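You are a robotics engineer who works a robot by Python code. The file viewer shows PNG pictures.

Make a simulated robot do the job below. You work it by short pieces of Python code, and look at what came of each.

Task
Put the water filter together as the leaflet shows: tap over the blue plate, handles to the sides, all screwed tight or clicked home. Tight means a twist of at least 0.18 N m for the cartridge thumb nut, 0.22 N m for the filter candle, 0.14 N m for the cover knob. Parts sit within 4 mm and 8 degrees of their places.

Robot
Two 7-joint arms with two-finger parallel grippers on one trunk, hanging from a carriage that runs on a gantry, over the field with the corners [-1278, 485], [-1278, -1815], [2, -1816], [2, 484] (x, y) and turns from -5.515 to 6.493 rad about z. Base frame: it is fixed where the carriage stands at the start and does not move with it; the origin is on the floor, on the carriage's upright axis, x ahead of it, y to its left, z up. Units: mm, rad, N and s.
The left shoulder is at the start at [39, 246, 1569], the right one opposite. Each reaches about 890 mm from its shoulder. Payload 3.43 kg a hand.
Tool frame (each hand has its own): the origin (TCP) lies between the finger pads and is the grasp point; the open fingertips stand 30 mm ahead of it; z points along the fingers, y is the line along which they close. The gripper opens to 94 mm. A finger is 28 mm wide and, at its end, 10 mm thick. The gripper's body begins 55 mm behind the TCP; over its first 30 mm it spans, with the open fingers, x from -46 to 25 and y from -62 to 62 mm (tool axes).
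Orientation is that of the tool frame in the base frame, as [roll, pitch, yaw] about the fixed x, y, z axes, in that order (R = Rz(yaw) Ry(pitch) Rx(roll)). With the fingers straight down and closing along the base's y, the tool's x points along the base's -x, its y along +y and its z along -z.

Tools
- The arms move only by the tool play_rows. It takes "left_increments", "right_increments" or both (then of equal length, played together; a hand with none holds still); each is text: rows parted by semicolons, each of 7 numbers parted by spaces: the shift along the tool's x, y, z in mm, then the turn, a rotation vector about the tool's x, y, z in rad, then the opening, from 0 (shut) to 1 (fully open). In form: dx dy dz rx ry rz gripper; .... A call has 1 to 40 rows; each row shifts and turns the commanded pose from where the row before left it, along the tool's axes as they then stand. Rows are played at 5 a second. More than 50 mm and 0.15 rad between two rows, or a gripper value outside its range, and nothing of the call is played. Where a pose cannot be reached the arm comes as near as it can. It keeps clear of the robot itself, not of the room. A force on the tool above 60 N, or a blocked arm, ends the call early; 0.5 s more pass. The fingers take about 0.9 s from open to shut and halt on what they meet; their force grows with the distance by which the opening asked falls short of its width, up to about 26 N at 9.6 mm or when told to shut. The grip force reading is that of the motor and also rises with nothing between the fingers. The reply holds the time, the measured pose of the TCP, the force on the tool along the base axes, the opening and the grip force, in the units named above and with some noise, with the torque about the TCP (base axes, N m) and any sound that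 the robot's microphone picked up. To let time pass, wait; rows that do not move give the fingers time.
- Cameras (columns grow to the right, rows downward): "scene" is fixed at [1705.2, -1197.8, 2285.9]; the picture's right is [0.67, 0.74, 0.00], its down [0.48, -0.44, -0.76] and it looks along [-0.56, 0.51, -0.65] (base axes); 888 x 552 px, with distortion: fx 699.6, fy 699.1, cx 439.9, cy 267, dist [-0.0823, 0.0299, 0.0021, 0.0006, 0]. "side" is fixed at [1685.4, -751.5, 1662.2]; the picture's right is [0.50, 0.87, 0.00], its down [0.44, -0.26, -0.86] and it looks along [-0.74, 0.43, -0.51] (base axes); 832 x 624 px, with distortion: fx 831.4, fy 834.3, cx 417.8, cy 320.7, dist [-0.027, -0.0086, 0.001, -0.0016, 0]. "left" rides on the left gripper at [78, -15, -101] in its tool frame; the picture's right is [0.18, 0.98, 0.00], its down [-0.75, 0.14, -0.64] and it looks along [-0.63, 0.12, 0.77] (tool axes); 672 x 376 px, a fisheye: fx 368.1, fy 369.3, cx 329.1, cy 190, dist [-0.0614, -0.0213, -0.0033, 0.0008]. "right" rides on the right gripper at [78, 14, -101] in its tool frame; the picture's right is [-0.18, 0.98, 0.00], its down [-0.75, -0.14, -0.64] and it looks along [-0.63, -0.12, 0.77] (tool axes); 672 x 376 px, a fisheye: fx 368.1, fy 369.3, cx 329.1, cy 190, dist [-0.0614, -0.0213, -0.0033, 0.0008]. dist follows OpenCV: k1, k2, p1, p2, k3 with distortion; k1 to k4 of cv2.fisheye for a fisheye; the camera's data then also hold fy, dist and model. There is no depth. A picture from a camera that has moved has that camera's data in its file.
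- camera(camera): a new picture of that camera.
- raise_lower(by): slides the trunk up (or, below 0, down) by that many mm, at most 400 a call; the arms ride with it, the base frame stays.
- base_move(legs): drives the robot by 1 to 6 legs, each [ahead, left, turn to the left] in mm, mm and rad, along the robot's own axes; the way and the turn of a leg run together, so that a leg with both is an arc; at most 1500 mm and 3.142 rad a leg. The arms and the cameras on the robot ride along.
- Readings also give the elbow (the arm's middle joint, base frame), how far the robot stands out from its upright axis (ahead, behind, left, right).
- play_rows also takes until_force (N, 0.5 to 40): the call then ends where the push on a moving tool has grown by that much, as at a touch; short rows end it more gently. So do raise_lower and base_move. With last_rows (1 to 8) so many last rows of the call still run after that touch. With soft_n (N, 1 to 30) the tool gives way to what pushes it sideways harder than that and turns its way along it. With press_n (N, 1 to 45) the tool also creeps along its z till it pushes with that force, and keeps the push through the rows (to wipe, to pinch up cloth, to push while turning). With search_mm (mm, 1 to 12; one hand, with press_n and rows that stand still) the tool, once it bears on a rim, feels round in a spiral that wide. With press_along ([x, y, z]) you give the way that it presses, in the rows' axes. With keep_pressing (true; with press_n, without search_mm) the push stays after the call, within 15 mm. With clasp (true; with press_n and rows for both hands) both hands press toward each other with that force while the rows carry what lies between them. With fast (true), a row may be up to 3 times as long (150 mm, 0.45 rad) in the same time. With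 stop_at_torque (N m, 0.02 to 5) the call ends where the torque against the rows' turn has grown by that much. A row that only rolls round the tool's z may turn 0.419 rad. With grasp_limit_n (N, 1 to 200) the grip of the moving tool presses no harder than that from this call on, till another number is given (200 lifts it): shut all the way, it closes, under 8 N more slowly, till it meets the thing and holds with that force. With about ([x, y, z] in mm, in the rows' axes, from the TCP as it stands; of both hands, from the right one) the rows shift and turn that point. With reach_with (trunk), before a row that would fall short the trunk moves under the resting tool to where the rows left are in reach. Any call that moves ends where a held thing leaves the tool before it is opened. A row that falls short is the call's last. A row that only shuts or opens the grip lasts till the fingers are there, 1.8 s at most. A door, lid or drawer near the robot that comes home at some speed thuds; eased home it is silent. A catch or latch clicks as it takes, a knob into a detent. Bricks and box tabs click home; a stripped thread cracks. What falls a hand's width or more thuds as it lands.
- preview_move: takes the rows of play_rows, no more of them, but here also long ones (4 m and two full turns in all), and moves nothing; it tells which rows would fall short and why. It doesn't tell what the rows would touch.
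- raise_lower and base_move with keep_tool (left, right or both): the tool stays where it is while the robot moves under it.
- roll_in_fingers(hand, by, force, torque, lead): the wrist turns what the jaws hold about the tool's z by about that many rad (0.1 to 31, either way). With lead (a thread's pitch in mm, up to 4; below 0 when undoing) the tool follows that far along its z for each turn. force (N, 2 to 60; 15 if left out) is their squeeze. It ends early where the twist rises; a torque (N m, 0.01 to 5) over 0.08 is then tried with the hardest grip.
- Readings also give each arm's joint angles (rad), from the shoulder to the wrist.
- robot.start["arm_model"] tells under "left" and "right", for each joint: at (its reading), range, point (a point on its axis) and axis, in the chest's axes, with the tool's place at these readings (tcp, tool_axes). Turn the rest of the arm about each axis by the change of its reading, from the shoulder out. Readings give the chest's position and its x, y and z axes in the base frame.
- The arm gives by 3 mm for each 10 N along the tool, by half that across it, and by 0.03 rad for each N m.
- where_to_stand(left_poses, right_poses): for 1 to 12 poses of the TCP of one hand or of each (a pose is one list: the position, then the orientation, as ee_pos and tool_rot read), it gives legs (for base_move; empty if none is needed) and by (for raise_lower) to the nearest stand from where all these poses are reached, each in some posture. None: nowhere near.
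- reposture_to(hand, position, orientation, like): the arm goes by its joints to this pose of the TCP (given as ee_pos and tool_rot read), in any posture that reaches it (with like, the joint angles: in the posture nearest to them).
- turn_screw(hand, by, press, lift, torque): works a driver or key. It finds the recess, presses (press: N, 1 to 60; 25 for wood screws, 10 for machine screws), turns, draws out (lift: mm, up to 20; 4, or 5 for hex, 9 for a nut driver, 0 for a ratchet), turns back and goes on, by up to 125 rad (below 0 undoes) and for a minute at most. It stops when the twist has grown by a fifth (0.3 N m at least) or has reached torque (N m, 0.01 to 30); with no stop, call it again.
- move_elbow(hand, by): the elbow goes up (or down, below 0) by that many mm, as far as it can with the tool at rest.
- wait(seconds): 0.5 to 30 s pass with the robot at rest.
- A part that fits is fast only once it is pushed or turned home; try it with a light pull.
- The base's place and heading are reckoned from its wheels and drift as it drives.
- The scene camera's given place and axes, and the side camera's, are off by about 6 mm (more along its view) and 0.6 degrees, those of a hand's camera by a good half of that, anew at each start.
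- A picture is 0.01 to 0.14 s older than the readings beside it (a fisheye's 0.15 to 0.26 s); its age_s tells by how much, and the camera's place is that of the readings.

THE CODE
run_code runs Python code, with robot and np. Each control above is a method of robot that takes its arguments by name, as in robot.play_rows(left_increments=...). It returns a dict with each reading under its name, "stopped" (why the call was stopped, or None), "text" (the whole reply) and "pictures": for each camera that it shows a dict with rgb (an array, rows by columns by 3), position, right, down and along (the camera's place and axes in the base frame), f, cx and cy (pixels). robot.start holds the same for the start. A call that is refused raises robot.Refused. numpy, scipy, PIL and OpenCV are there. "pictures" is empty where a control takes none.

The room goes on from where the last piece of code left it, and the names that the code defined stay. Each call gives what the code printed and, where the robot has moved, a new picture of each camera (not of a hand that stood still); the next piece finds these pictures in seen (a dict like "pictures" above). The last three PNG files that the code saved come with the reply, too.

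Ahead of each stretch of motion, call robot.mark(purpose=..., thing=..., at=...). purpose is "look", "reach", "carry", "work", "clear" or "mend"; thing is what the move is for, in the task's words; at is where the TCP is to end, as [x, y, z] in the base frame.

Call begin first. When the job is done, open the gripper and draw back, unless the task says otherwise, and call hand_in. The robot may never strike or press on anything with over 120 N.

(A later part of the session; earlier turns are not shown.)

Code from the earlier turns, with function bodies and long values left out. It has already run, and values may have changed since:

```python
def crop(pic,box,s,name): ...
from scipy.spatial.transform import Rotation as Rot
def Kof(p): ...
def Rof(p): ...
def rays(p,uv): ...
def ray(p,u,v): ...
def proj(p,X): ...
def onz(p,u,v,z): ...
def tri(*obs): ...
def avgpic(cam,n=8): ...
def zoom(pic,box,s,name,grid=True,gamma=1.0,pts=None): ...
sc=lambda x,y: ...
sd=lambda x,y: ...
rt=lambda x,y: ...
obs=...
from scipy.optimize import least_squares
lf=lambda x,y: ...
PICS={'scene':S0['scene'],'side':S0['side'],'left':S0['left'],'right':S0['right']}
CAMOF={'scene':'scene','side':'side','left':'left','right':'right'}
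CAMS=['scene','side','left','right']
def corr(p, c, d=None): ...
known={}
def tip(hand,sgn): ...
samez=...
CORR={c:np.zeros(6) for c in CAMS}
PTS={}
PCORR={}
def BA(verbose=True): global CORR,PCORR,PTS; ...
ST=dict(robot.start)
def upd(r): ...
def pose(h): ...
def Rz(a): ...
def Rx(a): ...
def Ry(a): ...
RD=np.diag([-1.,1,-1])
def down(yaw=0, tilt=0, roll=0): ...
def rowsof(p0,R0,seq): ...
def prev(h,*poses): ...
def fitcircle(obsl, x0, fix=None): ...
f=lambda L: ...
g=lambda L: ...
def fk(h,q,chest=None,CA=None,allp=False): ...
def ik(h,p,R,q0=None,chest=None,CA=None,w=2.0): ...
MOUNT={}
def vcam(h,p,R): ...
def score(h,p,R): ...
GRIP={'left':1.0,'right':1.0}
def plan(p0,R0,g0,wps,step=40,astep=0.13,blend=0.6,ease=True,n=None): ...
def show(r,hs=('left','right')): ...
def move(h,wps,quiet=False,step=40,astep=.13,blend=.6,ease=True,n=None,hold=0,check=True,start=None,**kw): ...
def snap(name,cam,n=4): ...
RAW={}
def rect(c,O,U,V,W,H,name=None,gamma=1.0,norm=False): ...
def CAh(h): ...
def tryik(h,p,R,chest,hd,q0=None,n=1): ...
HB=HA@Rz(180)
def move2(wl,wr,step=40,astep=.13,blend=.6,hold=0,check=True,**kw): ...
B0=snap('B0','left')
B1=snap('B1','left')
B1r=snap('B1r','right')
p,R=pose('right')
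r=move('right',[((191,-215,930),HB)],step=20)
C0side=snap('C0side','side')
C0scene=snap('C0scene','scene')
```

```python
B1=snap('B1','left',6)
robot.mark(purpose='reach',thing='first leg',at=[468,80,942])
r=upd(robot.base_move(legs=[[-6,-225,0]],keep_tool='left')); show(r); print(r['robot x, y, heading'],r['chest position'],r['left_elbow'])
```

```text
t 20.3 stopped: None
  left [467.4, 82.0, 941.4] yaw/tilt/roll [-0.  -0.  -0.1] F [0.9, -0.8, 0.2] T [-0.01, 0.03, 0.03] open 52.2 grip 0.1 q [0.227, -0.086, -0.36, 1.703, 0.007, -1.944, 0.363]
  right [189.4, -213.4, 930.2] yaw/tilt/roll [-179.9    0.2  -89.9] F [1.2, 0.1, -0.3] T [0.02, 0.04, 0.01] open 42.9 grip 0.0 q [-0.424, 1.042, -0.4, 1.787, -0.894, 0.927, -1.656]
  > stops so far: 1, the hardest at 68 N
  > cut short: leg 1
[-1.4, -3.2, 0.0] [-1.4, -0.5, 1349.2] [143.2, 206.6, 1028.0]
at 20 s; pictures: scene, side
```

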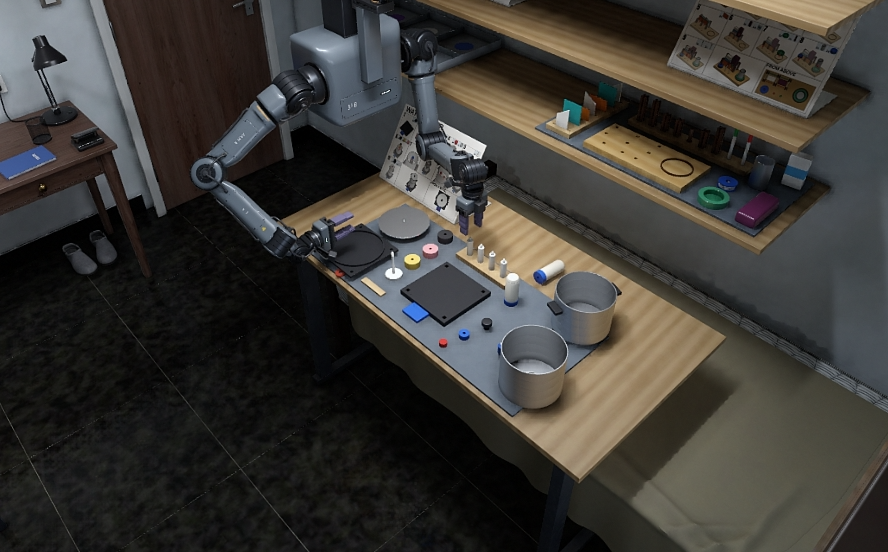

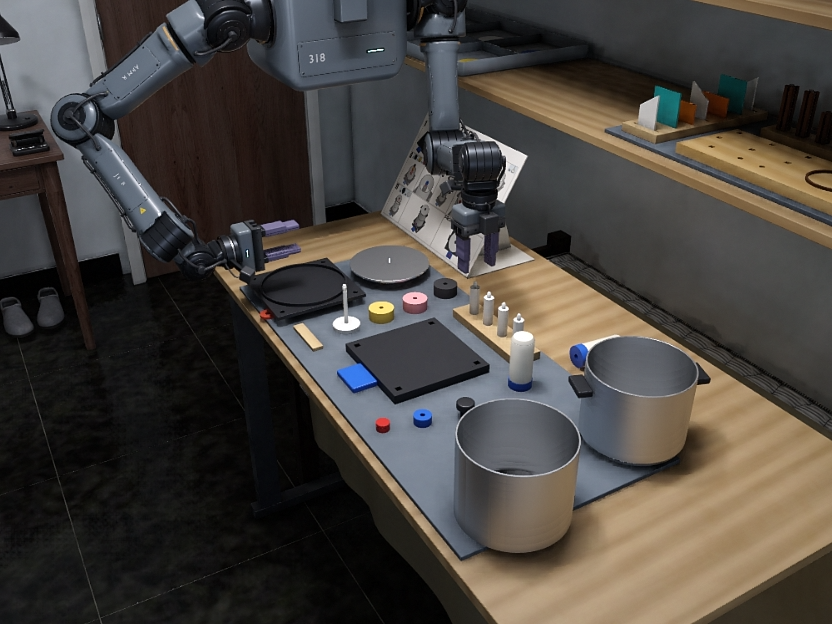

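```python
print({k:v for k,v in r.items() if k not in('pictures','text')})
eul=lambda R:list(Rot.from_matrix(R).as_euler('xyz'))
for kw in (dict(left_poses=[[626,-182,855]+eul(down())]),dict(left_poses=[[875,-170,920]+eul(down(90))]),dict(right_poses=[[875,-170,920]+eul(down(90))]),dict(left_poses=[[500,-600,920]+eul(down(0))]),dict(right_poses=[[828,100,920]+eul(down(90))]),dict(left_poses=[[828,100,920]+eul(down(90))])):
    w=robot.where_to_stand(**kw); print(list(kw),w['text'])
```

```text
{'stopped': None, 'time_s': 20.3, 'left_ee_pos': [467.4, 82.0, 941.4], 'left_tool_rot': [-3.14, 0.0, 3.141], 'left_contact_force': [0.9, -0.8, 0.2], 'left_wrist_torque': [-0.01, 0.03, 0.03], 'left_opening': 52.2, 'left_finger_force': 0.1, 'left_joint angles': [0.227, -0.086, -0.36, 1.703, 0.007, -1.944, 0.363], 'left_elbow': [143.2, 206.6, 1028.0], 'right_ee_pos': [189.4, -213.4, 930.2], 'right_tool_rot': [-1.573, 0.004, 0.001], 'right_contact_force': [1.2, 0.1, -0.3], 'right_wrist_torque': [0.02, 0.04, 0.01], 'right_opening': 42.9, 'right_finger_force': 0.0, 'right_joint angles': [-0.424, 1.042, -0.4, 1.787, -0.894, 0.927, -1.656], 'right_elbow': [-8.2, -533.2, 1171.1], 'trunk travel left (down, up)': [-502.0, 279.0], 'robot x, y, heading': [-1.4, -3.2, 0.0], 'stands out': [518.0, 94.0, 308.0, 613.0], 'chest position': [-1.4, -0.5, 1349.2], 'chest axes': [[1.0, 0.0, 0.0], [0.0, 1.0, 0.0], [0.0, 0.0, 1.0]], 'stops so far': '1, the hardest at 68 N', 'cut short': 'leg 1'}
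['left_poses'] legs: [[0.0, -150.0, 0.0], [0.0, 0.0, -0.524]]
by: -100.0
['left_poses'] legs: [[0.0, -75.0, 0.0], [0.0, 0.0, -1.571]]
by: -200.0
['right_poses'] legs: [[0.0, 0.0, 1.047]]
by: -200.0
['left_poses'] legs: [[0.0, -525.0, 0.0], [0.0, 0.0, -0.262]]
by: 0.0
['right_poses'] legs: [[0.0, 0.0, 1.571]]
by: -200.0
['left_poses'] legs: [[0.0, 0.0, -1.047]]
by: -200.0
at 20 s; pictures: scene, side
```

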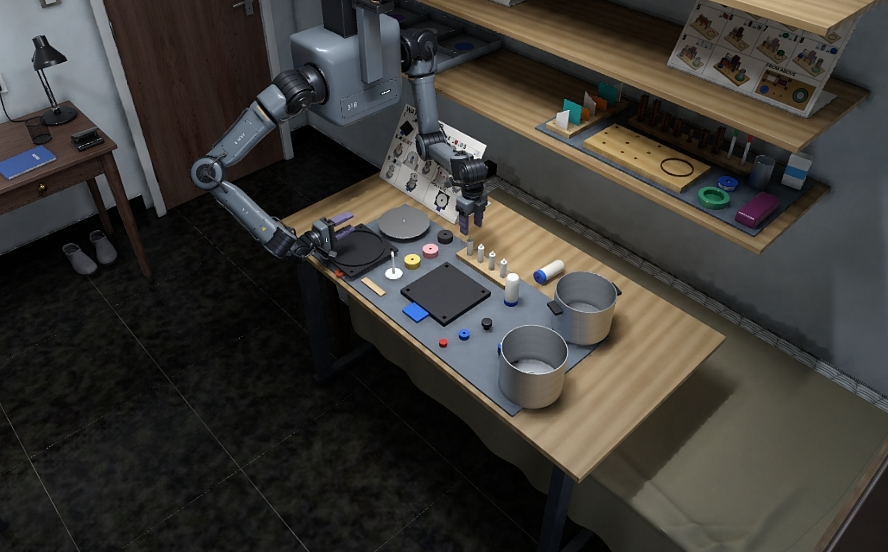

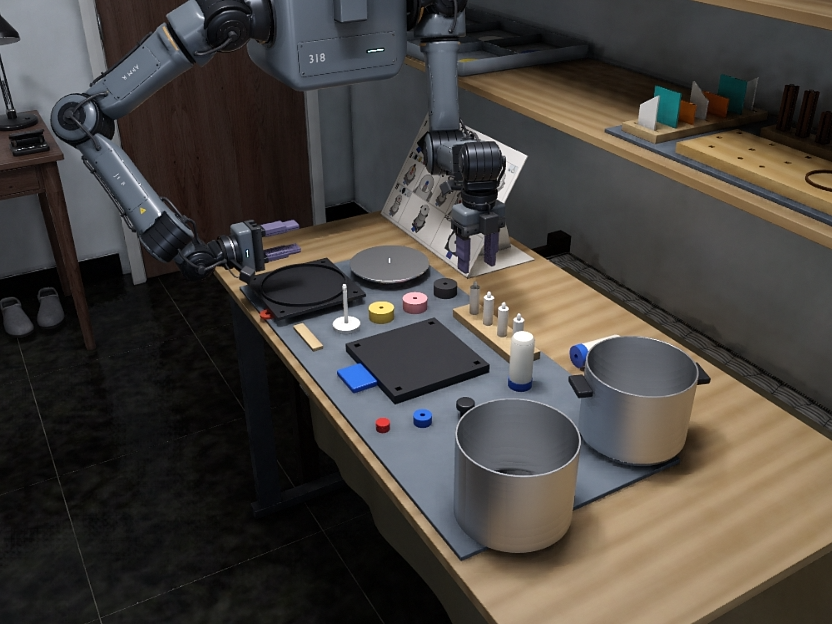

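```python
for i in range(5):
    q=robot.camera(camera='left'); print(q['pictures']['left']['position'],q.get('left_ee_pos'),q.get('time_s'),np.round(q['pictures']['left']['along'],4).tolist())
zoom(B1,(0,0,260,260),5,'a.png',gamma=.7)
zoom(B1,(260,0,400,260),5,'b.png',gamma=.7)
zoom(B0,(90,0,390,230),4.5,'c.png',gamma=.7)
```

```text
[ 390.8   67.7 1041.5] None None [0.6305, 0.1171, -0.7673]
[ 390.8   67.7 1041.5] None None [0.6305, 0.1171, -0.7673]
[ 390.8   67.7 1041.5] None None [0.6305, 0.1171, -0.7673]
[ 390.8   67.7 1041.5] None None [0.6305, 0.1171, -0.7673]
[ 390.8   67.7 1041.5] None None [0.6305, 0.1171, -0.7673]
at 20 s; pictures: a.png, b.png, c.png
```

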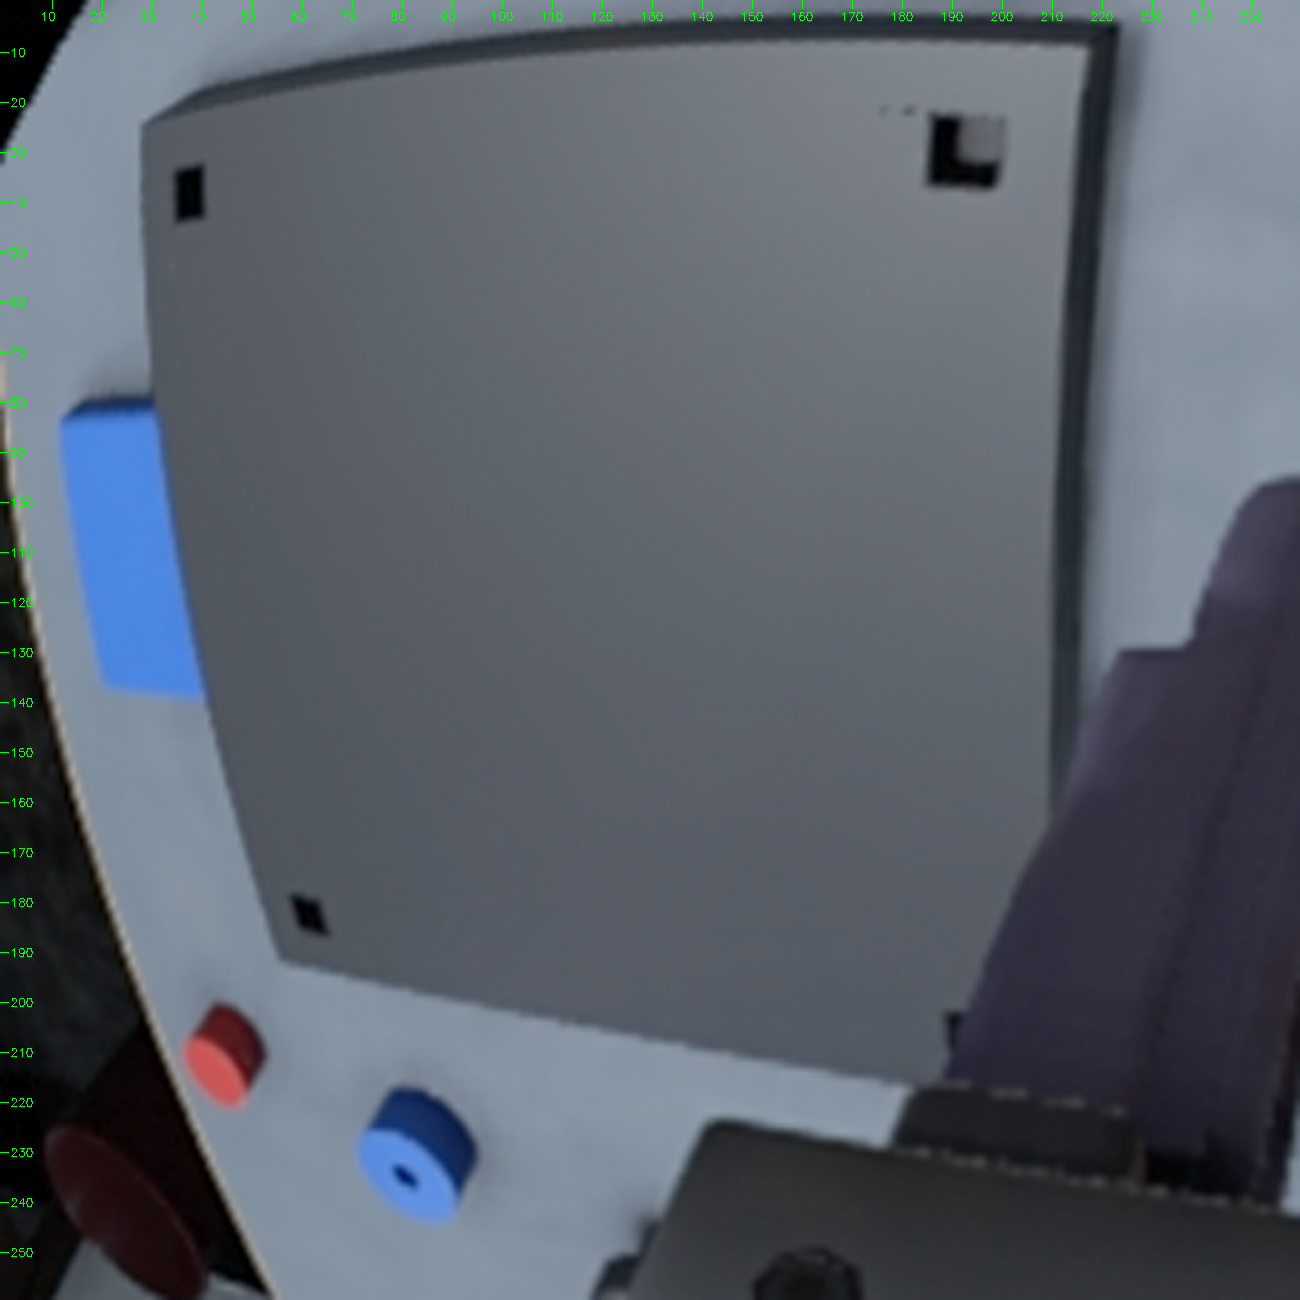

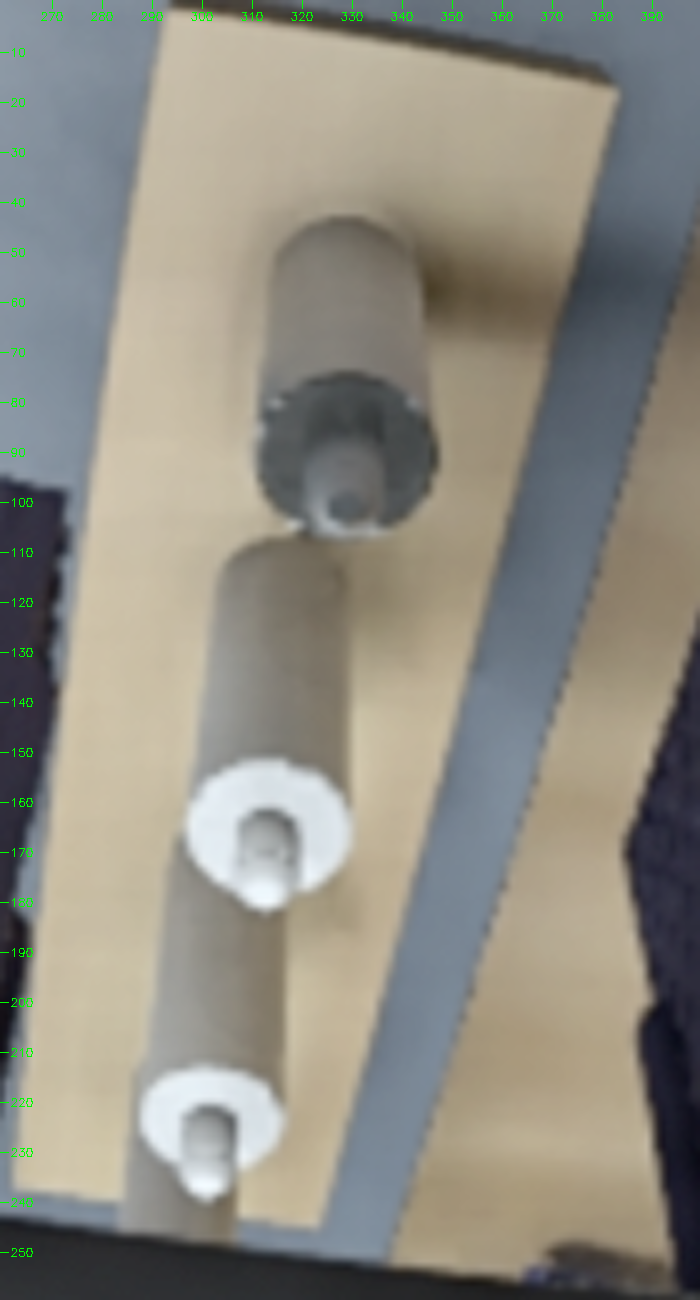

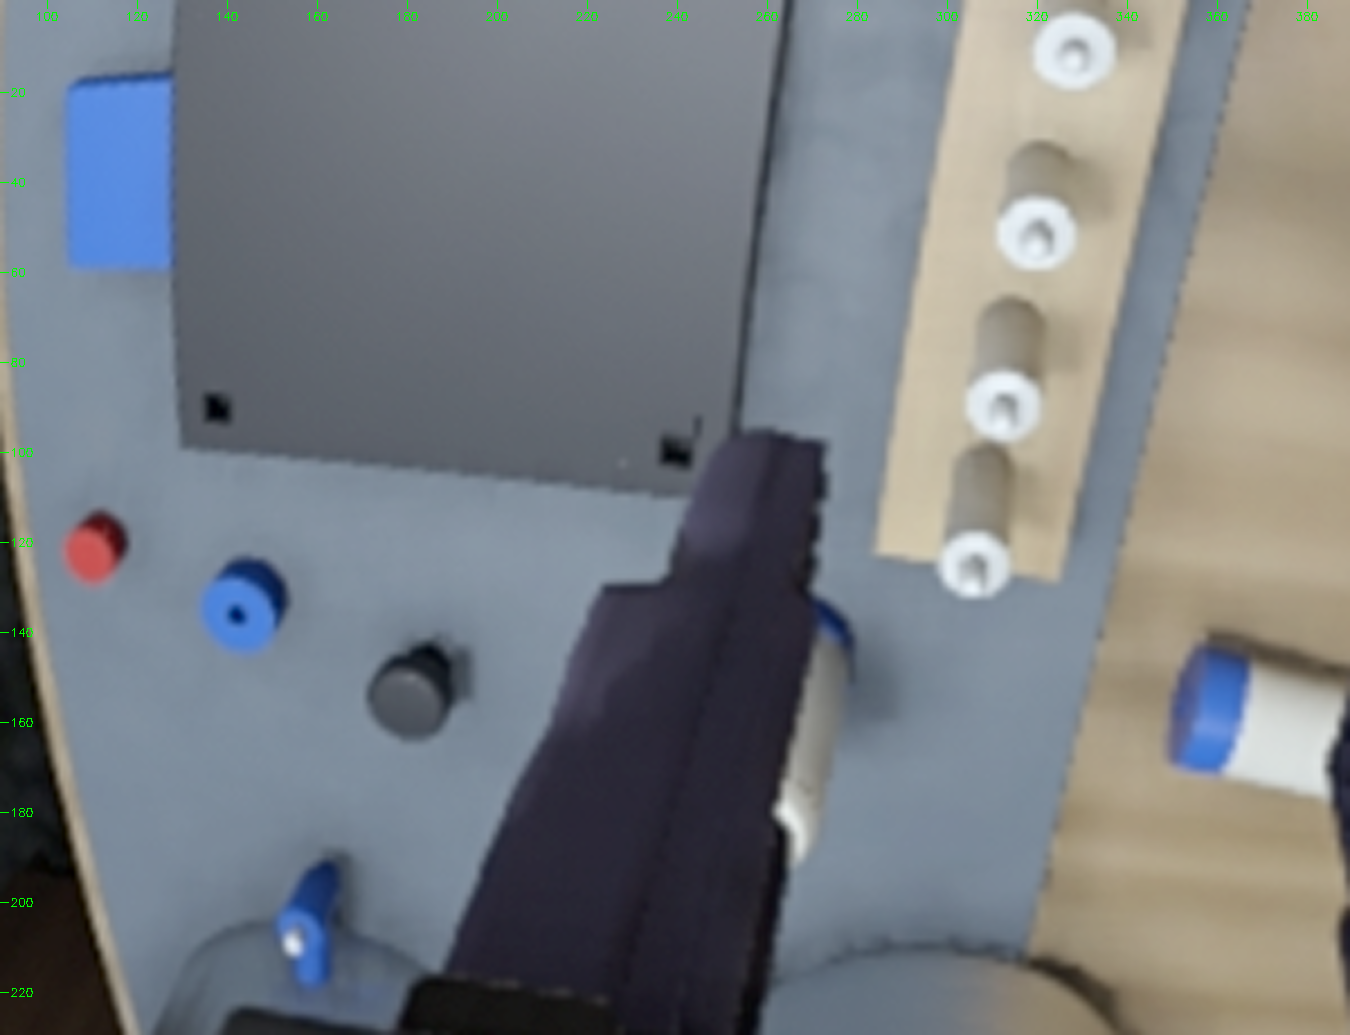

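```python
def addpic(name,box,s,**pts):
    PICS[name]=RAW[name]
    for n,(x,y) in pts.items():
        obs.setdefault(n,{})[name]=(box[0]+x/s-.5,box[1]+y/s-.5)
import inspect
addpic('B1',(0,0),5,hFL=(189.5,193),hBL=(965,151),hFR=(309,915),baseFRc=(281,961),bluenut=(405,1176),red=(215,1074),blueFR=(104,686),baseBLc=(1089,46),baseFLc=(143,126))
addpic('B1',(260,0),5,leg1=(345,506),leg2=(266,895),leg3=(207,1189),rackFR=(12,1186),leg1s=(347,452),leg2s=(270,830),leg3s=(211,1119),rackBR=(321,1228),rackBL=(618,91))
addpic('B0',(90,0),4.5,hFR=(217,408),hBR=(676,451),baseFRc=(181,447),bluenut=(236,614),red=(91,556),knob=(409,700),blueFR=(69,267),leg1=(1075,58),leg2=(1038,240),leg3=(1004,414),leg4=(973,576),rackFR=(876,553),rackBR=(1059,581),leg1s=(1074,52),leg2s=(1037,233),leg3s=(1003,405),leg4s=(974,565),tappin=(293,942))
obs['leg2s']['left']=lf(917,81); obs['leg3s']['left']=lf(887,228); obs['leg4s']['left']=lf(861,365); obs['rackBR']['left']=lf(930,386)
obs['tappin']['right']=rt(449,821)
obs['baseBLc'].update(scene=sc(588,288),side=sd(817,350)); obs['baseFLc'].update(scene=sc(402,402),side=sd(463,456))
obs['rackBL'].update(side=None); del obs['rackBL']
samez[0]+=['baseBLc','baseFLc']; samez.append(['leg1s','leg2s','leg3s','leg4s']); samez.append(['rackFR','rackBR'])
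STANCE={}   # picture -> stance id
SCORR={0:np.zeros(3)}; SREF={0:np.zeros(2)}; SSIG={}
def sapply(p,sid,d=None):
    if sid==0: return p
    if d is None: d=SCORR[sid]
    q=dict(p); R=Rot.from_euler('z',d[2]).as_matrix(); c=np.r_[SREF[sid],0]
    q['position']=R@(np.array(p['position'])-c)+c+[d[0],d[1],0]
    for k in('right','down','along'): q[k]=R@np.array(p[k])
    return q
def BA(verbose=True,only=None):
    global PTS
    names=[n for n in obs if len(obs[n])>1 or n in known or any(n in g for g in samez)]
    hp=[k for k in PICS if CAMOF[k] in('left','right')]
    ss=[s for s in SCORR if s]
    X0=[PTS[n] if n in PTS else tri(*[(sapply(corr(PICS[c],CAMOF[c]),STANCE.get(c,0)),*uv) for c,uv in obs[n].items()])[0] for n in names]
    o1=24+6*len(hp); o=o1+3*len(ss)
    x0=np.r_[np.concatenate([CORR[c] for c in CAMS]),np.ravel([PCORR.get(k,np.zeros(6)) for k in hp]),np.ravel([SCORR[s] for s in ss]),np.ravel(X0)]
    idx={k:[i for i,n in enumerate(names) if k in obs[n]] for k in PICS}
    uvs={k:np.array([obs[names[i]][k] for i in idx[k]]) for k in PICS}
    def res(x,detail=False):
        r=[];X=x[o:].reshape(-1,3);det={}
        for i,c in enumerate(CAMS):
            d=x[6*i:6*i+6]
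            r+=list(d/(np.array([5,5,10,.009,.009,.009]) if i<2 else np.array([2.5,2.5,4,.005,.005,.005])))
        for j,k in enumerate(hp):
            r+=list(x[24+6*j:30+6*j]/np.array([.7,.7,.7,.0015,.0015,.0015]))
        for j,s in enumerate(ss): r+=list(x[o1+3*j:o1+3*j+3]/[6,6,.012])
        for k in PICS:
            if not idx[k]: continue
            i=CAMS.index(CAMOF[k]); d=x[6*i:6*i+6].copy()
            if k in hp: j=hp.index(k); d+=x[24+6*j:30+6*j]
            c=corr(PICS[k],None,d); s=STANCE.get(k,0)
            if s: j=ss.index(s); c=sapply(c,s,x[o1+3*j:o1+3*j+3])
            e=proj(c,X[idx[k]])-uvs[k]
            det[k]=e
            r+=list(e.ravel()/0.45)
        for n,(Y,s) in known.items(): r+=list(np.nan_to_num((X[names.index(n)]-Y)/s))
        for g in samez:
            z=X[[names.index(n) for n in g],2]; r+=list((z-z.mean())/0.3)
        return det if detail else np.array(r)
    s=least_squares(res,x0,loss='soft_l1',f_scale=2,x_scale='jac',max_nfev=25)
    for i,c in enumerate(CAMS): CORR[c]=s.x[6*i:6*i+6]
    for j,k in enumerate(hp): PCORR[k]=s.x[24+6*j:30+6*j]
    for j,k in enumerate(ss): SCORR[k]=s.x[o1+3*j:o1+3*j+3]; print('stance',k,SCORR[k][:2],round(np.degrees(SCORR[k][2]),2))
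    PTS={n:s.x[o+3*i:o+3*i+3] for i,n in enumerate(names)}
    det=res(s.x,True)
    for c in CAMS: print(c,CORR[c][:3],np.round(np.degrees(CORR[c][3:]),2).tolist())
    for k,e in det.items():
        m=np.linalg.norm(e,axis=1); print(k,'rms %.2f'%np.sqrt((m**2).mean()),PCORR[k][:3] if k in PCORR else '',[(names[idx[k][i]],round(m[i],1)) for i in range(len(m)) if m[i]>1.3])
    if verbose:
        for n in (only or names): print(n,PTS[n])
BA()
```

```text
scene [2.5 1.6 2.8] [-0.41, 0.36, 0.38]
side [-0.2  2.6 -2.1] [0.06, -0.05, -0.03]
left [ 0.1  0.  -3.9] [0.09, 0.12, 0.03]
right [ 0.1 -0.4  6.2] [-0.06, -0.15, 0.11]
scene rms 0.32  []
side rms 0.31  []
left rms 0.40 [ 0.3 -0.1  0.2] []
right rms 0.44 [ 0.  -0.   0.2] []
B1 rms 0.42 [-0.9 -0.5 -0.1] []
B0 rms 0.47 [ 0.5  0.6 -0.2] []
hFL [ 459.7 -181.4  806.9]
hBL [459.4 -15.7 807. ]
hBR [624.9 -16.4 807.1]
hFR [ 625.4 -181.9  807. ]
yel [358.3 -76.1 810. ]
pink [358.1   4.  810. ]
blk [334.5  93.2 810. ]
bluenut [ 709.8 -181.8  805.3]
red [ 692.2 -248.4  803.2]
knob [ 729.5 -108.2  816.3]
rodtop [ 359.1 -157.2  884.7]
leg1 [467.1  80.8 878.2]
leg2 [516.9  80.9 878.3]
leg3 [565.9  80.8 878.4]
leg4 [615.1  80.7 878.3]
candle [702.4  26.7 892.1]
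pFL [ 105.6 -259.3  809. ]
pBL [104.8 -92.4 808.7]
pBR [278.2 -97.  814.1]
pFR [ 272.8 -260.2  810.6]
leafc [282.9 185.6 777.3]
leafb [286.4 371.2 777.3]
leafTL [-133.9  328.9 1040.9]
leafctr [198.3 204.5 827. ]
baseBRc [641.1   0.7 806.9]
baseFRc [ 641.5 -198.   806.9]
blueFR [ 576.6 -247.5  799.8]
cand2hole [695.  165.2 799.4]
rackFR [652.3  51.  806.3]
tRn [ 521.8 -345.4 1056.1]
tRf [ 522.2 -240.8 1056.5]
tLn [ 522.7   24.5 1103.7]
tLf [ 522.4  129.5 1103.5]
baseBLc [443.    1.1 806.9]
baseFLc [ 443.8 -198.2  806.8]
leg1s [467.9  81.1 863.3]
leg2s [518.6  81.1 863.4]
leg3s [568.8  80.9 863.4]
rackBR [652.2 110.8 806.2]
leg4s [619.   80.8 863.4]
tappin [ 833.2 -158.3  842.5]
at 20 s; pictures: none, as the robot has not moved
```

```python
EST={}
def meas(h):
    return np.array(ST[h+'_ee_pos'],float),Rot.from_euler('xyz',ST[h+'_tool_rot']).as_matrix()
def pose(h):
    return EST[h] if h in EST else meas(h)
def fuse(h,p,R,w=.4,force=False):
    pm,Rm=meas(h)
    if np.linalg.norm(pm-p)<3 and not force:
        EST[h]=(p+(pm-p)*w,Rot.from_rotvec(Rot.from_matrix(Rm@R.T).as_rotvec()*w).as_matrix()@R)
    else: EST[h]=(pm,Rm)
def show(r,hs=('left','right')):
    print('t',r.get('time_s'),'stopped:',r['stopped'])
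    for h in hs:
        if h+'_ee_pos' in r:
            R=Rot.from_euler('xyz',r[h+'_tool_rot']).as_matrix()
            e=Rot.from_matrix(R@RD.T).as_euler('ZYX',degrees=True)
            print(' ',h,r[h+'_ee_pos'],'ytr',np.round(e*[1,-1,1],1),'F',r[h+'_contact_force'],'T',r[h+'_wrist_torque'],'open',r[h+'_opening'],'grip',r[h+'_finger_force'],'q',np.round(r[h+'_joint angles'],2).tolist())
    known_=('time_s','left_ee','left_tool','left_contact_force:','left_wrist','left_open','left_finger','left_joint','left_elbow','right_ee','right_tool','right_contact_force:','right_wrist','right_open','right_finger','right_joint','right_elbow','trunk travel','robot x','stands out','chest','stops so far','stopped','left joints allow','right joints allow')
    for l in r['text'].split('\n'):
        if not l.startswith(known_): print('  >',l)
def playseq(h,seq,p0,R0,quiet=False,check=True,**kw):
    rows=rowsof(p0,R0,seq)
    if check:
        pr=robot.preview_move(**{h+'_increments':rows})
        if 'every row is in reach' not in pr['text']:
            print('NOT PLAYED:',pr['text']); raise RuntimeError('unreachable')
    r=upd(robot.play_rows(**{h+'_increments':rows},**kw)); GRIP[h]=seq[-1][2]
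    fuse(h,seq[-1][0],seq[-1][1],force=bool(r['stopped']) or 'press_n' in kw or 'soft_n' in kw)
    if not quiet: show(r,(h,))
    if r['stopped'] and not any(k in kw for k in('until_force','stop_at_torque','search_mm')):
        if quiet: show(r,(h,))
        raise RuntimeError('stopped: '+r['stopped'])
    return r
def move(h,wps,step=40,astep=.13,blend=.6,ease=True,n=None,hold=0,then=None,**kw):
    p0,R0=pose(h)
    seq=plan(p0,R0,GRIP[h],wps,step,astep,blend,ease,n)
    seq+=[seq[-1]]*hold
    if then is not None: seq.append((seq[-1][0],seq[-1][1],then))
    return playseq(h,seq,p0,R0,**kw)
def grip(h,g,**kw):
    p0,R0=pose(h); return playseq(h,[(p0,R0,g)],p0,R0,check=False,**kw)
def drive(legs,**kw):
    r=upd(robot.base_move(legs=legs,**kw)); EST.clear(); show(r); print(r['robot x, y, heading'],r['chest position'])
    if r['stopped'] or 'cut short' in r: raise RuntimeError('drive not done')
    return r
def trunk(by,**kw):
    r=upd(robot.raise_lower(by=by,**kw)); EST.clear(); show(r); print(r['chest position'])
    if r['stopped'] or 'cut short' in r: raise RuntimeError('trunk not done')
    return r
EST['left']=(np.array([467.9,81.3,941.8]),meas('left')[1])
robot.mark(purpose='reach',thing='first leg',at=[468.3,81,850])
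r=move('left',[((468.3,81,850),down(),0.42)],step=30,then=0.0)
G1=snap('G1','left')
robot.mark(purpose='carry',thing='first leg',at=[459.6,-181.5,850])
r=move('left',[((468.3,81,868),down())],step=9)
r=move('left',[((468.3,75,905),down())],step=30)
G2=snap('G2','left')
zoom(G1,(230,20,430,260),4,'a.png',gamma=.7);zoom(G2,(230,20,430,260),4,'b.png',gamma=.7)
```

```text
t 22.4 stopped: None
  left [468.8, 82.0, 847.6] ytr [ 0.  -0.  -0.4] F [-0.6, 0.1, 0.1] T [0.0, 0.0, -0.03] open 19.1 grip 26.0 q [0.18, -0.07, -0.36, 1.5, 0.01, -1.7, 0.36]
t 23.6 stopped: None
  left [468.8, 80.4, 868.0] ytr [-0.1 -0.1  0.3] F [-0.1, -0.7, 1.3] T [0.0, 0.0, 0.0] open 18.9 grip 25.8 q [0.19, -0.07, -0.37, 1.54, 0.01, -1.75, 0.37]
t 24.5 stopped: None
  left [468.1, 71.0, 904.7] ytr [-0.1 -0.1  0.3] F [-0.7, 0.6, -0.3] T [-0.01, -0.03, 0.04] open 18.9 grip 26.2 q [0.22, -0.08, -0.39, 1.62, 0.02, -1.85, 0.38]
at 25 s; pictures: scene, left, side, a.png, b.png
```

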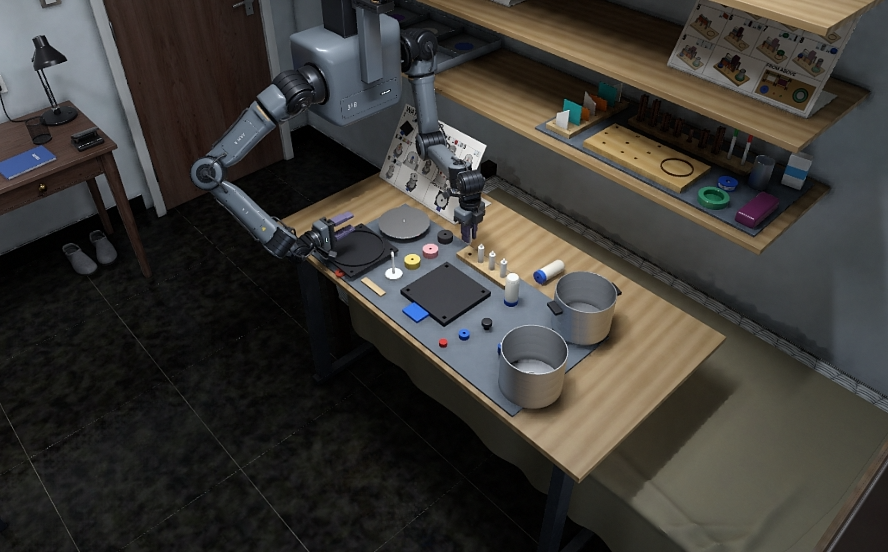

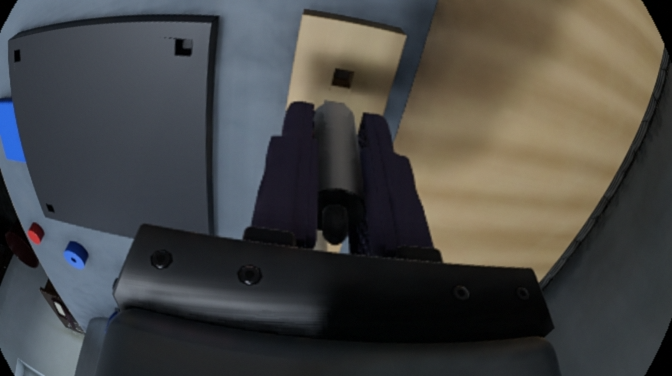

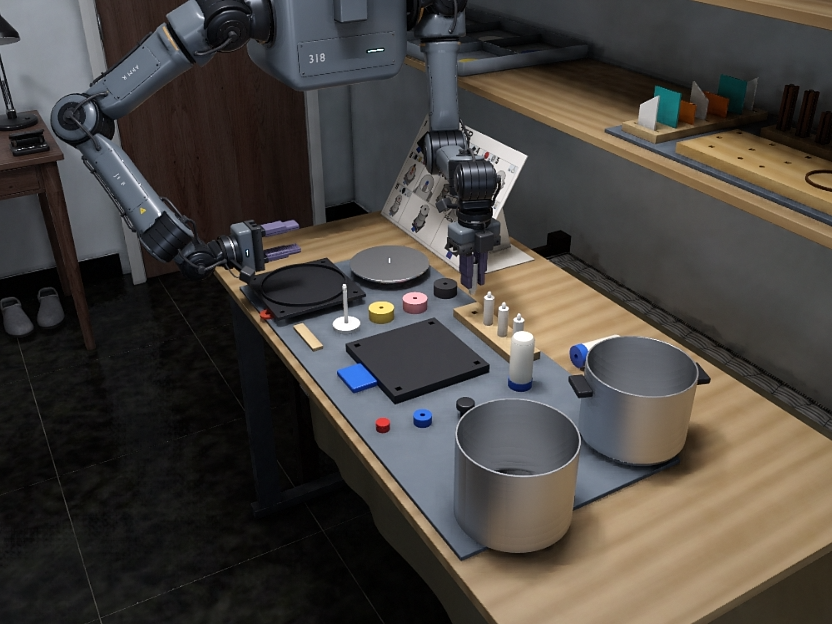

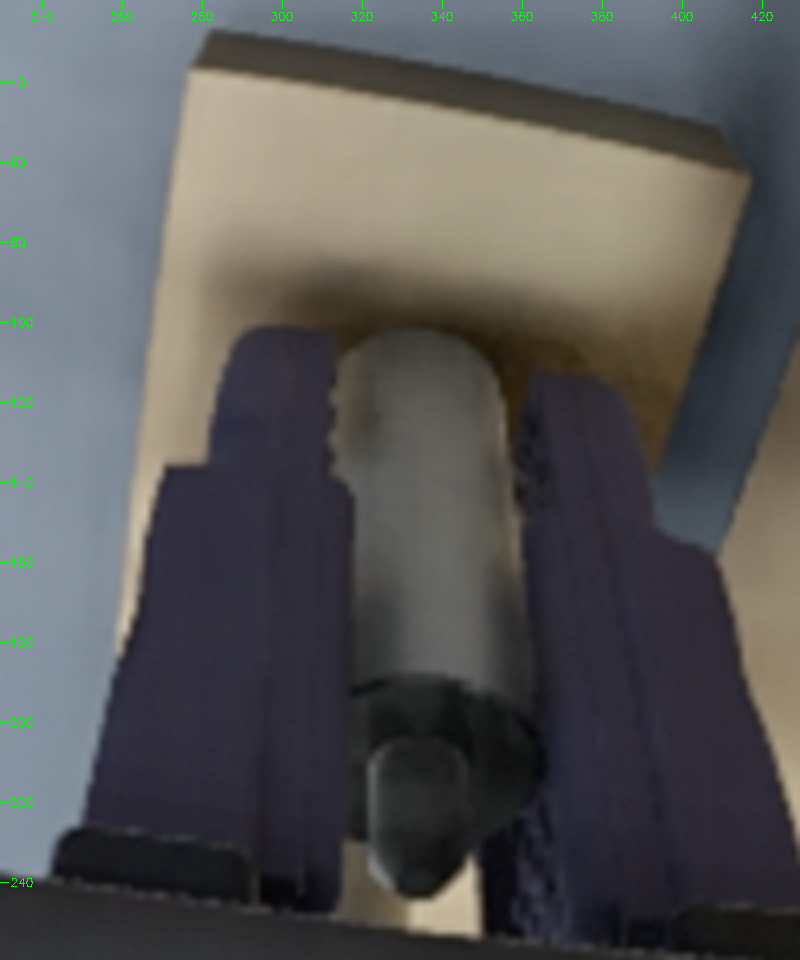

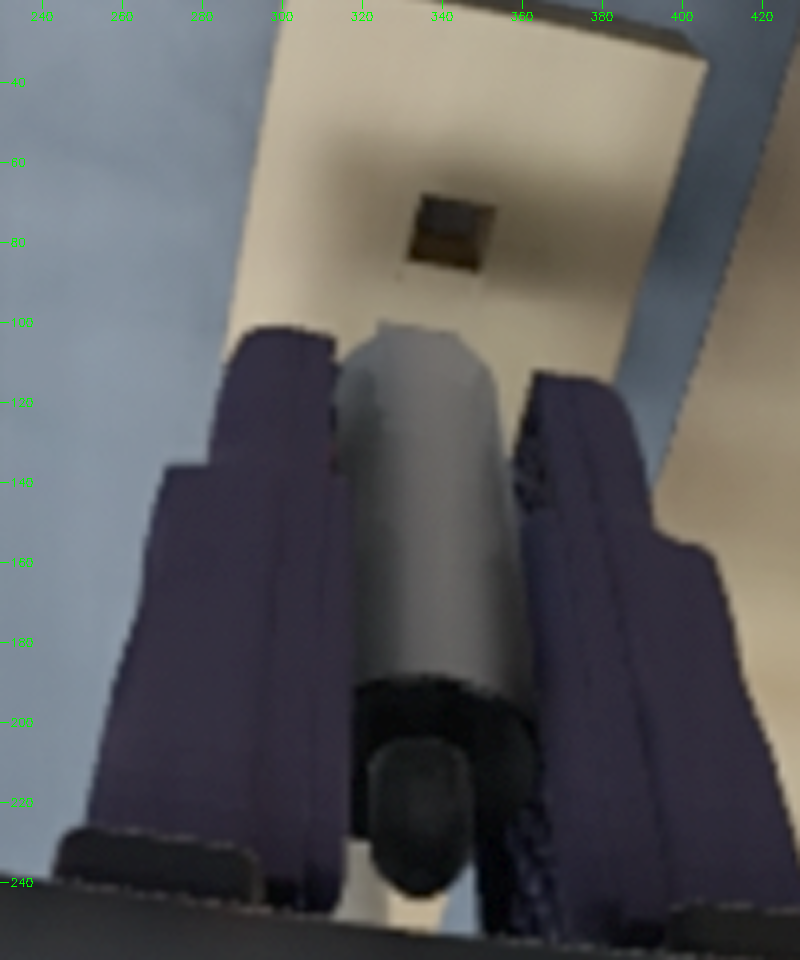

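```python
r=drive([[0,-225,0]])
D1=snap('D1','left'); D1r=snap('D1r','right'); D1side=snap('D1side','side'); D1scene=snap('D1scene','scene')
zoom(D1,(150,0,672,300),2.6,'a.png',gamma=.7,pts=proj(D1,[PTS[k] for k in('hFL','hBL','hFR','hBR','baseFLc','baseBLc','blueFR')]))
zoom(D1r,(336,0,672,376),3,'b.png',gamma=.6)
```

```text
t 26.7 stopped: None
  left [467.7, -155.9, 904.3] ytr [ 0.1 -0.1 -0. ] F [0.0, 0.2, 0.1] T [-0.01, -0.02, -0.01] open 18.9 grip 25.6 q [0.21, -0.08, -0.38, 1.62, 0.02, -1.85, 0.37]
  right [189.0, -443.8, 928.0] ytr [-179.9    0.2  -89.9] F [0.8, 0.0, -0.1] T [-0.02, -0.02, -0.03] open 42.9 grip 0.0 q [-0.42, 1.04, -0.4, 1.79, -0.89, 0.93, -1.66]
[2.8, -230.6, -0.001] [-0.4, -229.6, 1348.9]
at 27 s; pictures: scene, right, left, side, a.png, b.png
```

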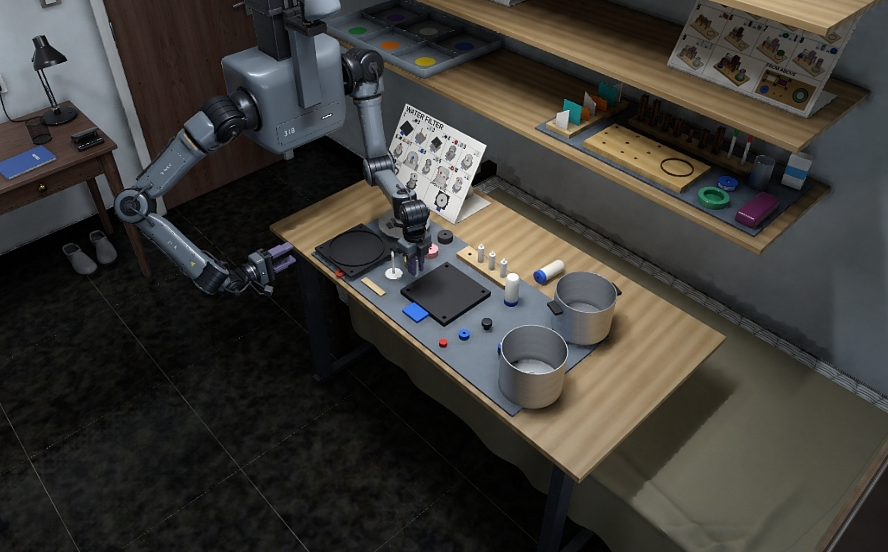

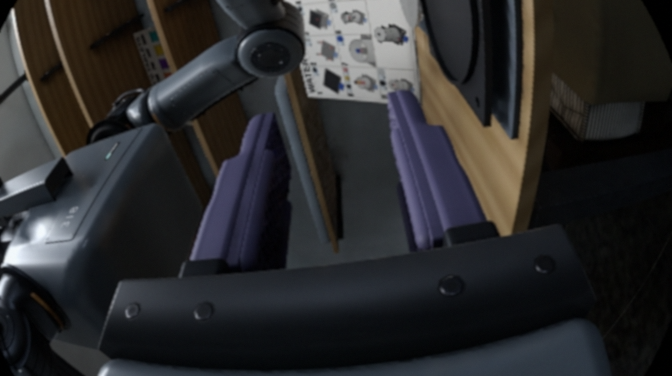

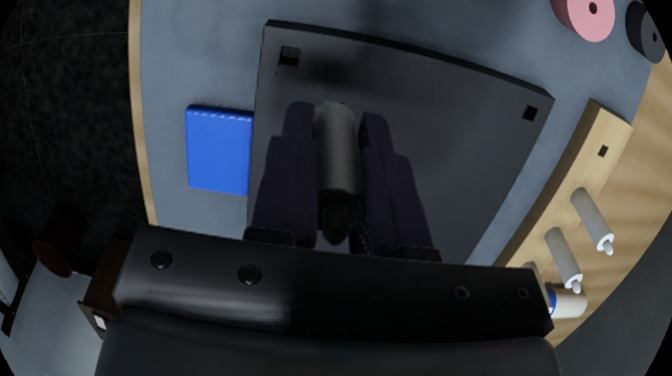

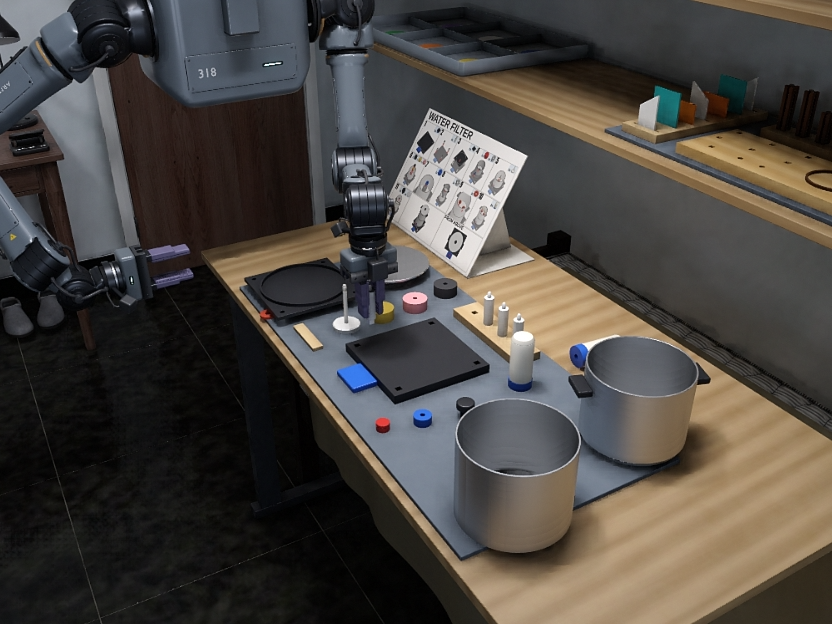

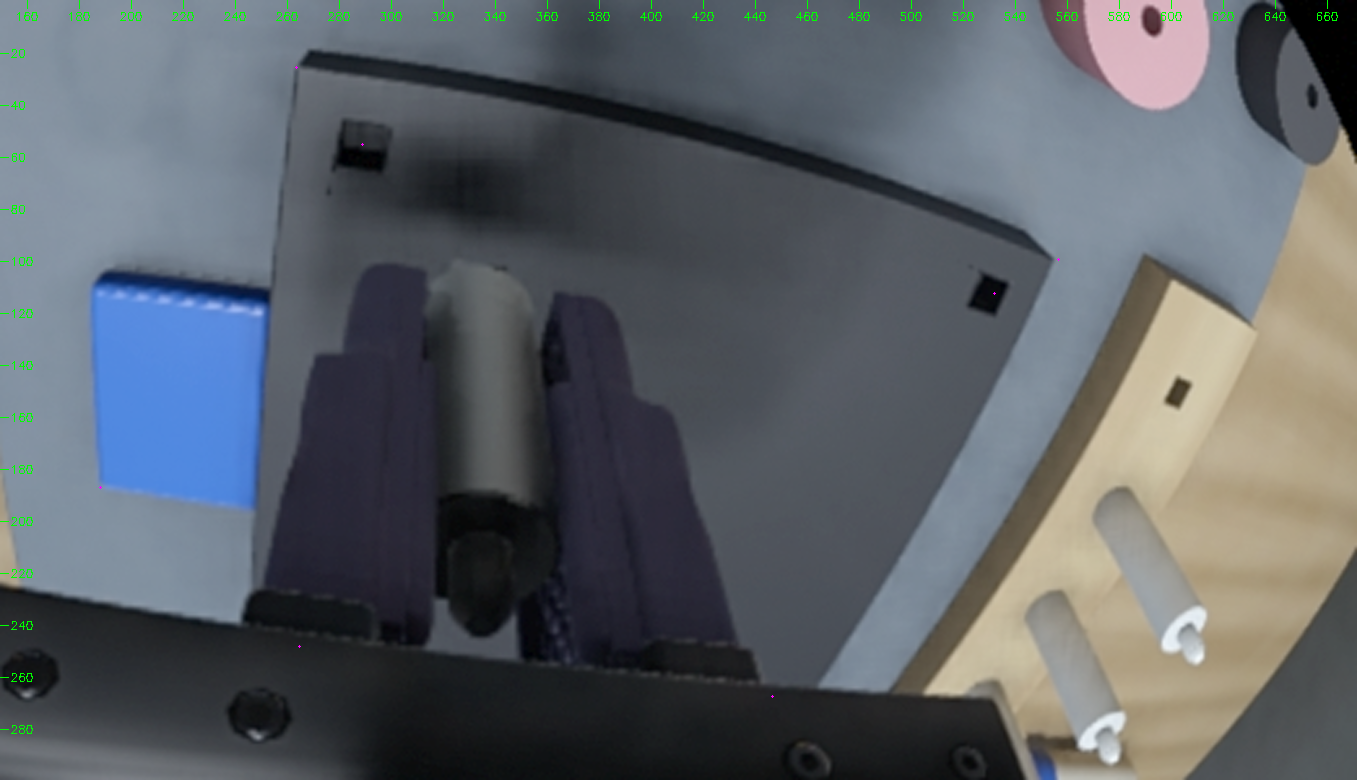

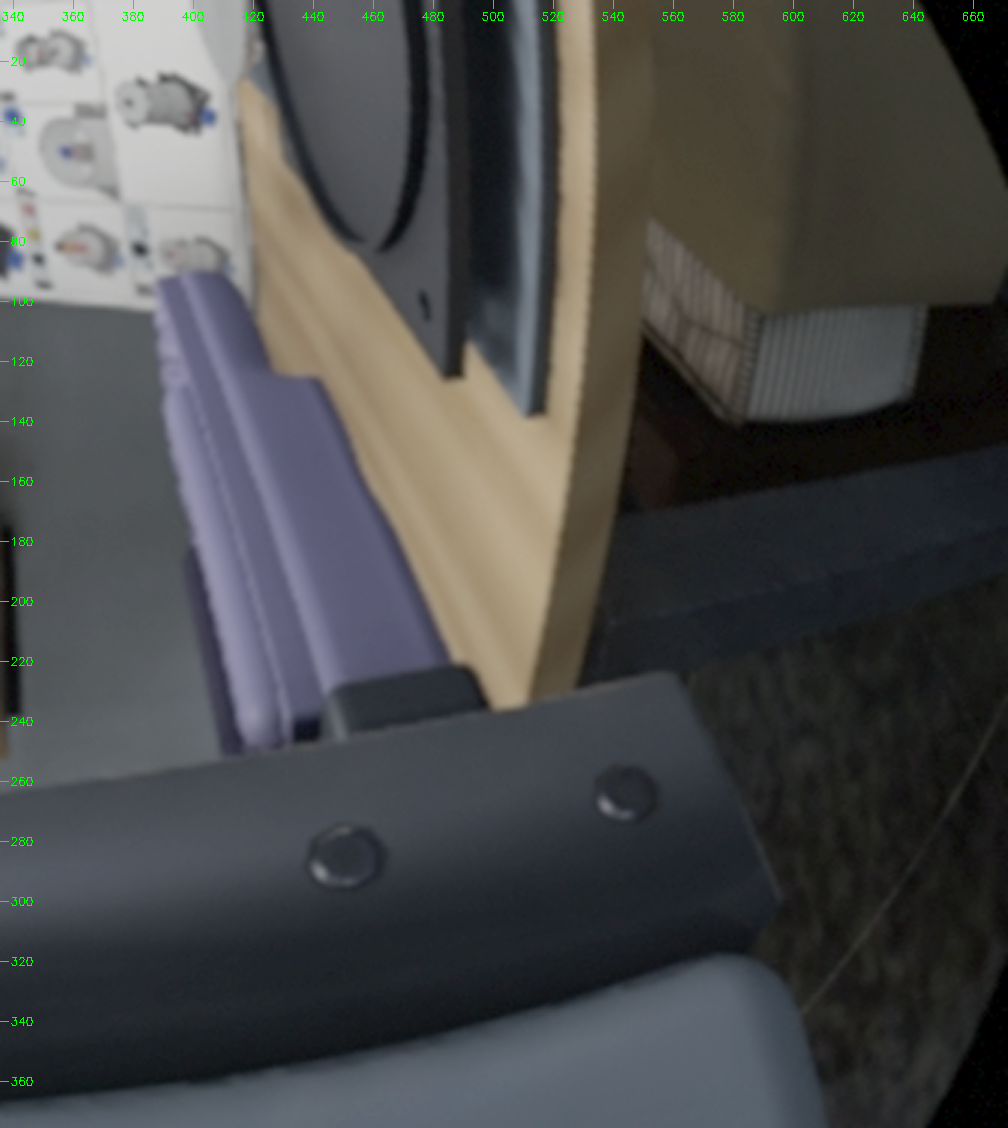

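```python
def toolof(name):
    c=RAW[name]; h=CAMOF[name]
    R=Rof(c).T@MOUNT[h][1]
    return np.array(c['position'])-R@MOUNT[h][0],R
def tcam(name):
    # corrected camera expressed in its own tool frame
    h=CAMOF[name]; q=vcam(h,np.zeros(3),np.eye(3)); q['rgb']=RAW[name]['rgb']; return q
def px(box,s): return lambda x,y:(box[0]+x/s-.5,box[1]+y/s-.5)
f=px((230,20),4); T=tcam('G2')
print('bottom rim',fitcircle([(T,[f(337,385),f(352,352),f(370,338),f(470,345),f(490,372)])],[0,0,42,9.5],fix={2:42,3:9.7}))
print('top rim',fitcircle([(T,[f(360,690),f(420,678),f(480,684),f(525,715),f(535,770),f(490,828)])],[0,0,-15,9.5],fix={2:-15,3:9.7}))
print('pin corners',onz(T,*f(378,321),54),onz(T,*f(458,331),54))
print('rack hole',[onz(G2,*f(*u),806.3) for u in[(423,194),(496,206),(481,272),(406,261)]])
f=px((150,0),2.6)
hc=[onz(D1,*f(*u),807) for u in[(343,119),(392,124),(385,171),(335,166)]]; print(np.array(hc),np.mean(hc,0),toolof('D1')[0])
print(onz(D1,*f(988,294),807))
```

```text
bottom rim (array([ 1.1,  1.8, 42. ,  9.7]), np.float64(0.24957078335255267))
top rim (array([ -1. ,   2.2, -15. ,   9.7]), np.float64(0.19318806294349364))
pin corners [ 5.  -3.3 54. ] [ 5.5  6.3 54. ]
rack hole [array([462.9,  76.6, 806.3]), array([462.7,  87.5, 806.3]), array([473.8,  87.6, 806.3]), array([474.1,  76.2, 806.3])]
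[[ 454.4 -186.4  807. ]
 [ 454.  -175.7  807. ]
 [ 465.4 -175.4  807. ]
 [ 465.9 -186.7  807. ]] [ 460.  -181.1  807. ] [ 469.7 -156.3  903.7]
[460.1 -17.4 807. ]
at 27 s; pictures: none, as the robot has not moved
```

```python
EST['left']=toolof('D1')
r=move('left',[((460.7,-182.7,880),down()),((460.7,-182.7,866),down())],step=20)
D2=snap('D2','left')
p,R=toolof('D2'); print(p)
sq=lambda c,a:[np.array(c)+[i*a,j*a,0] for i in(-1,1) for j in(-1,1)]
zoom(D2,(270,50,400,150),9,'a.png',gamma=.55,pts=proj(D2,sq(p+[-.7,1.6,807-p[2]],5.5)))
```

```text
t 28.0 stopped: None
  left [458.9, -183.6, 865.3] ytr [ 0.1 -0.1 -0.1] F [-0.1, 0.1, -0.5] T [-0.01, 0.01, 0.0] open 18.9 grip 26.4 q [0.2, -0.09, -0.44, 1.52, 0.03, -1.74, 0.42]
[ 460.  -182.2  865.5]
at 28 s; pictures: scene, left, side, a.png
```

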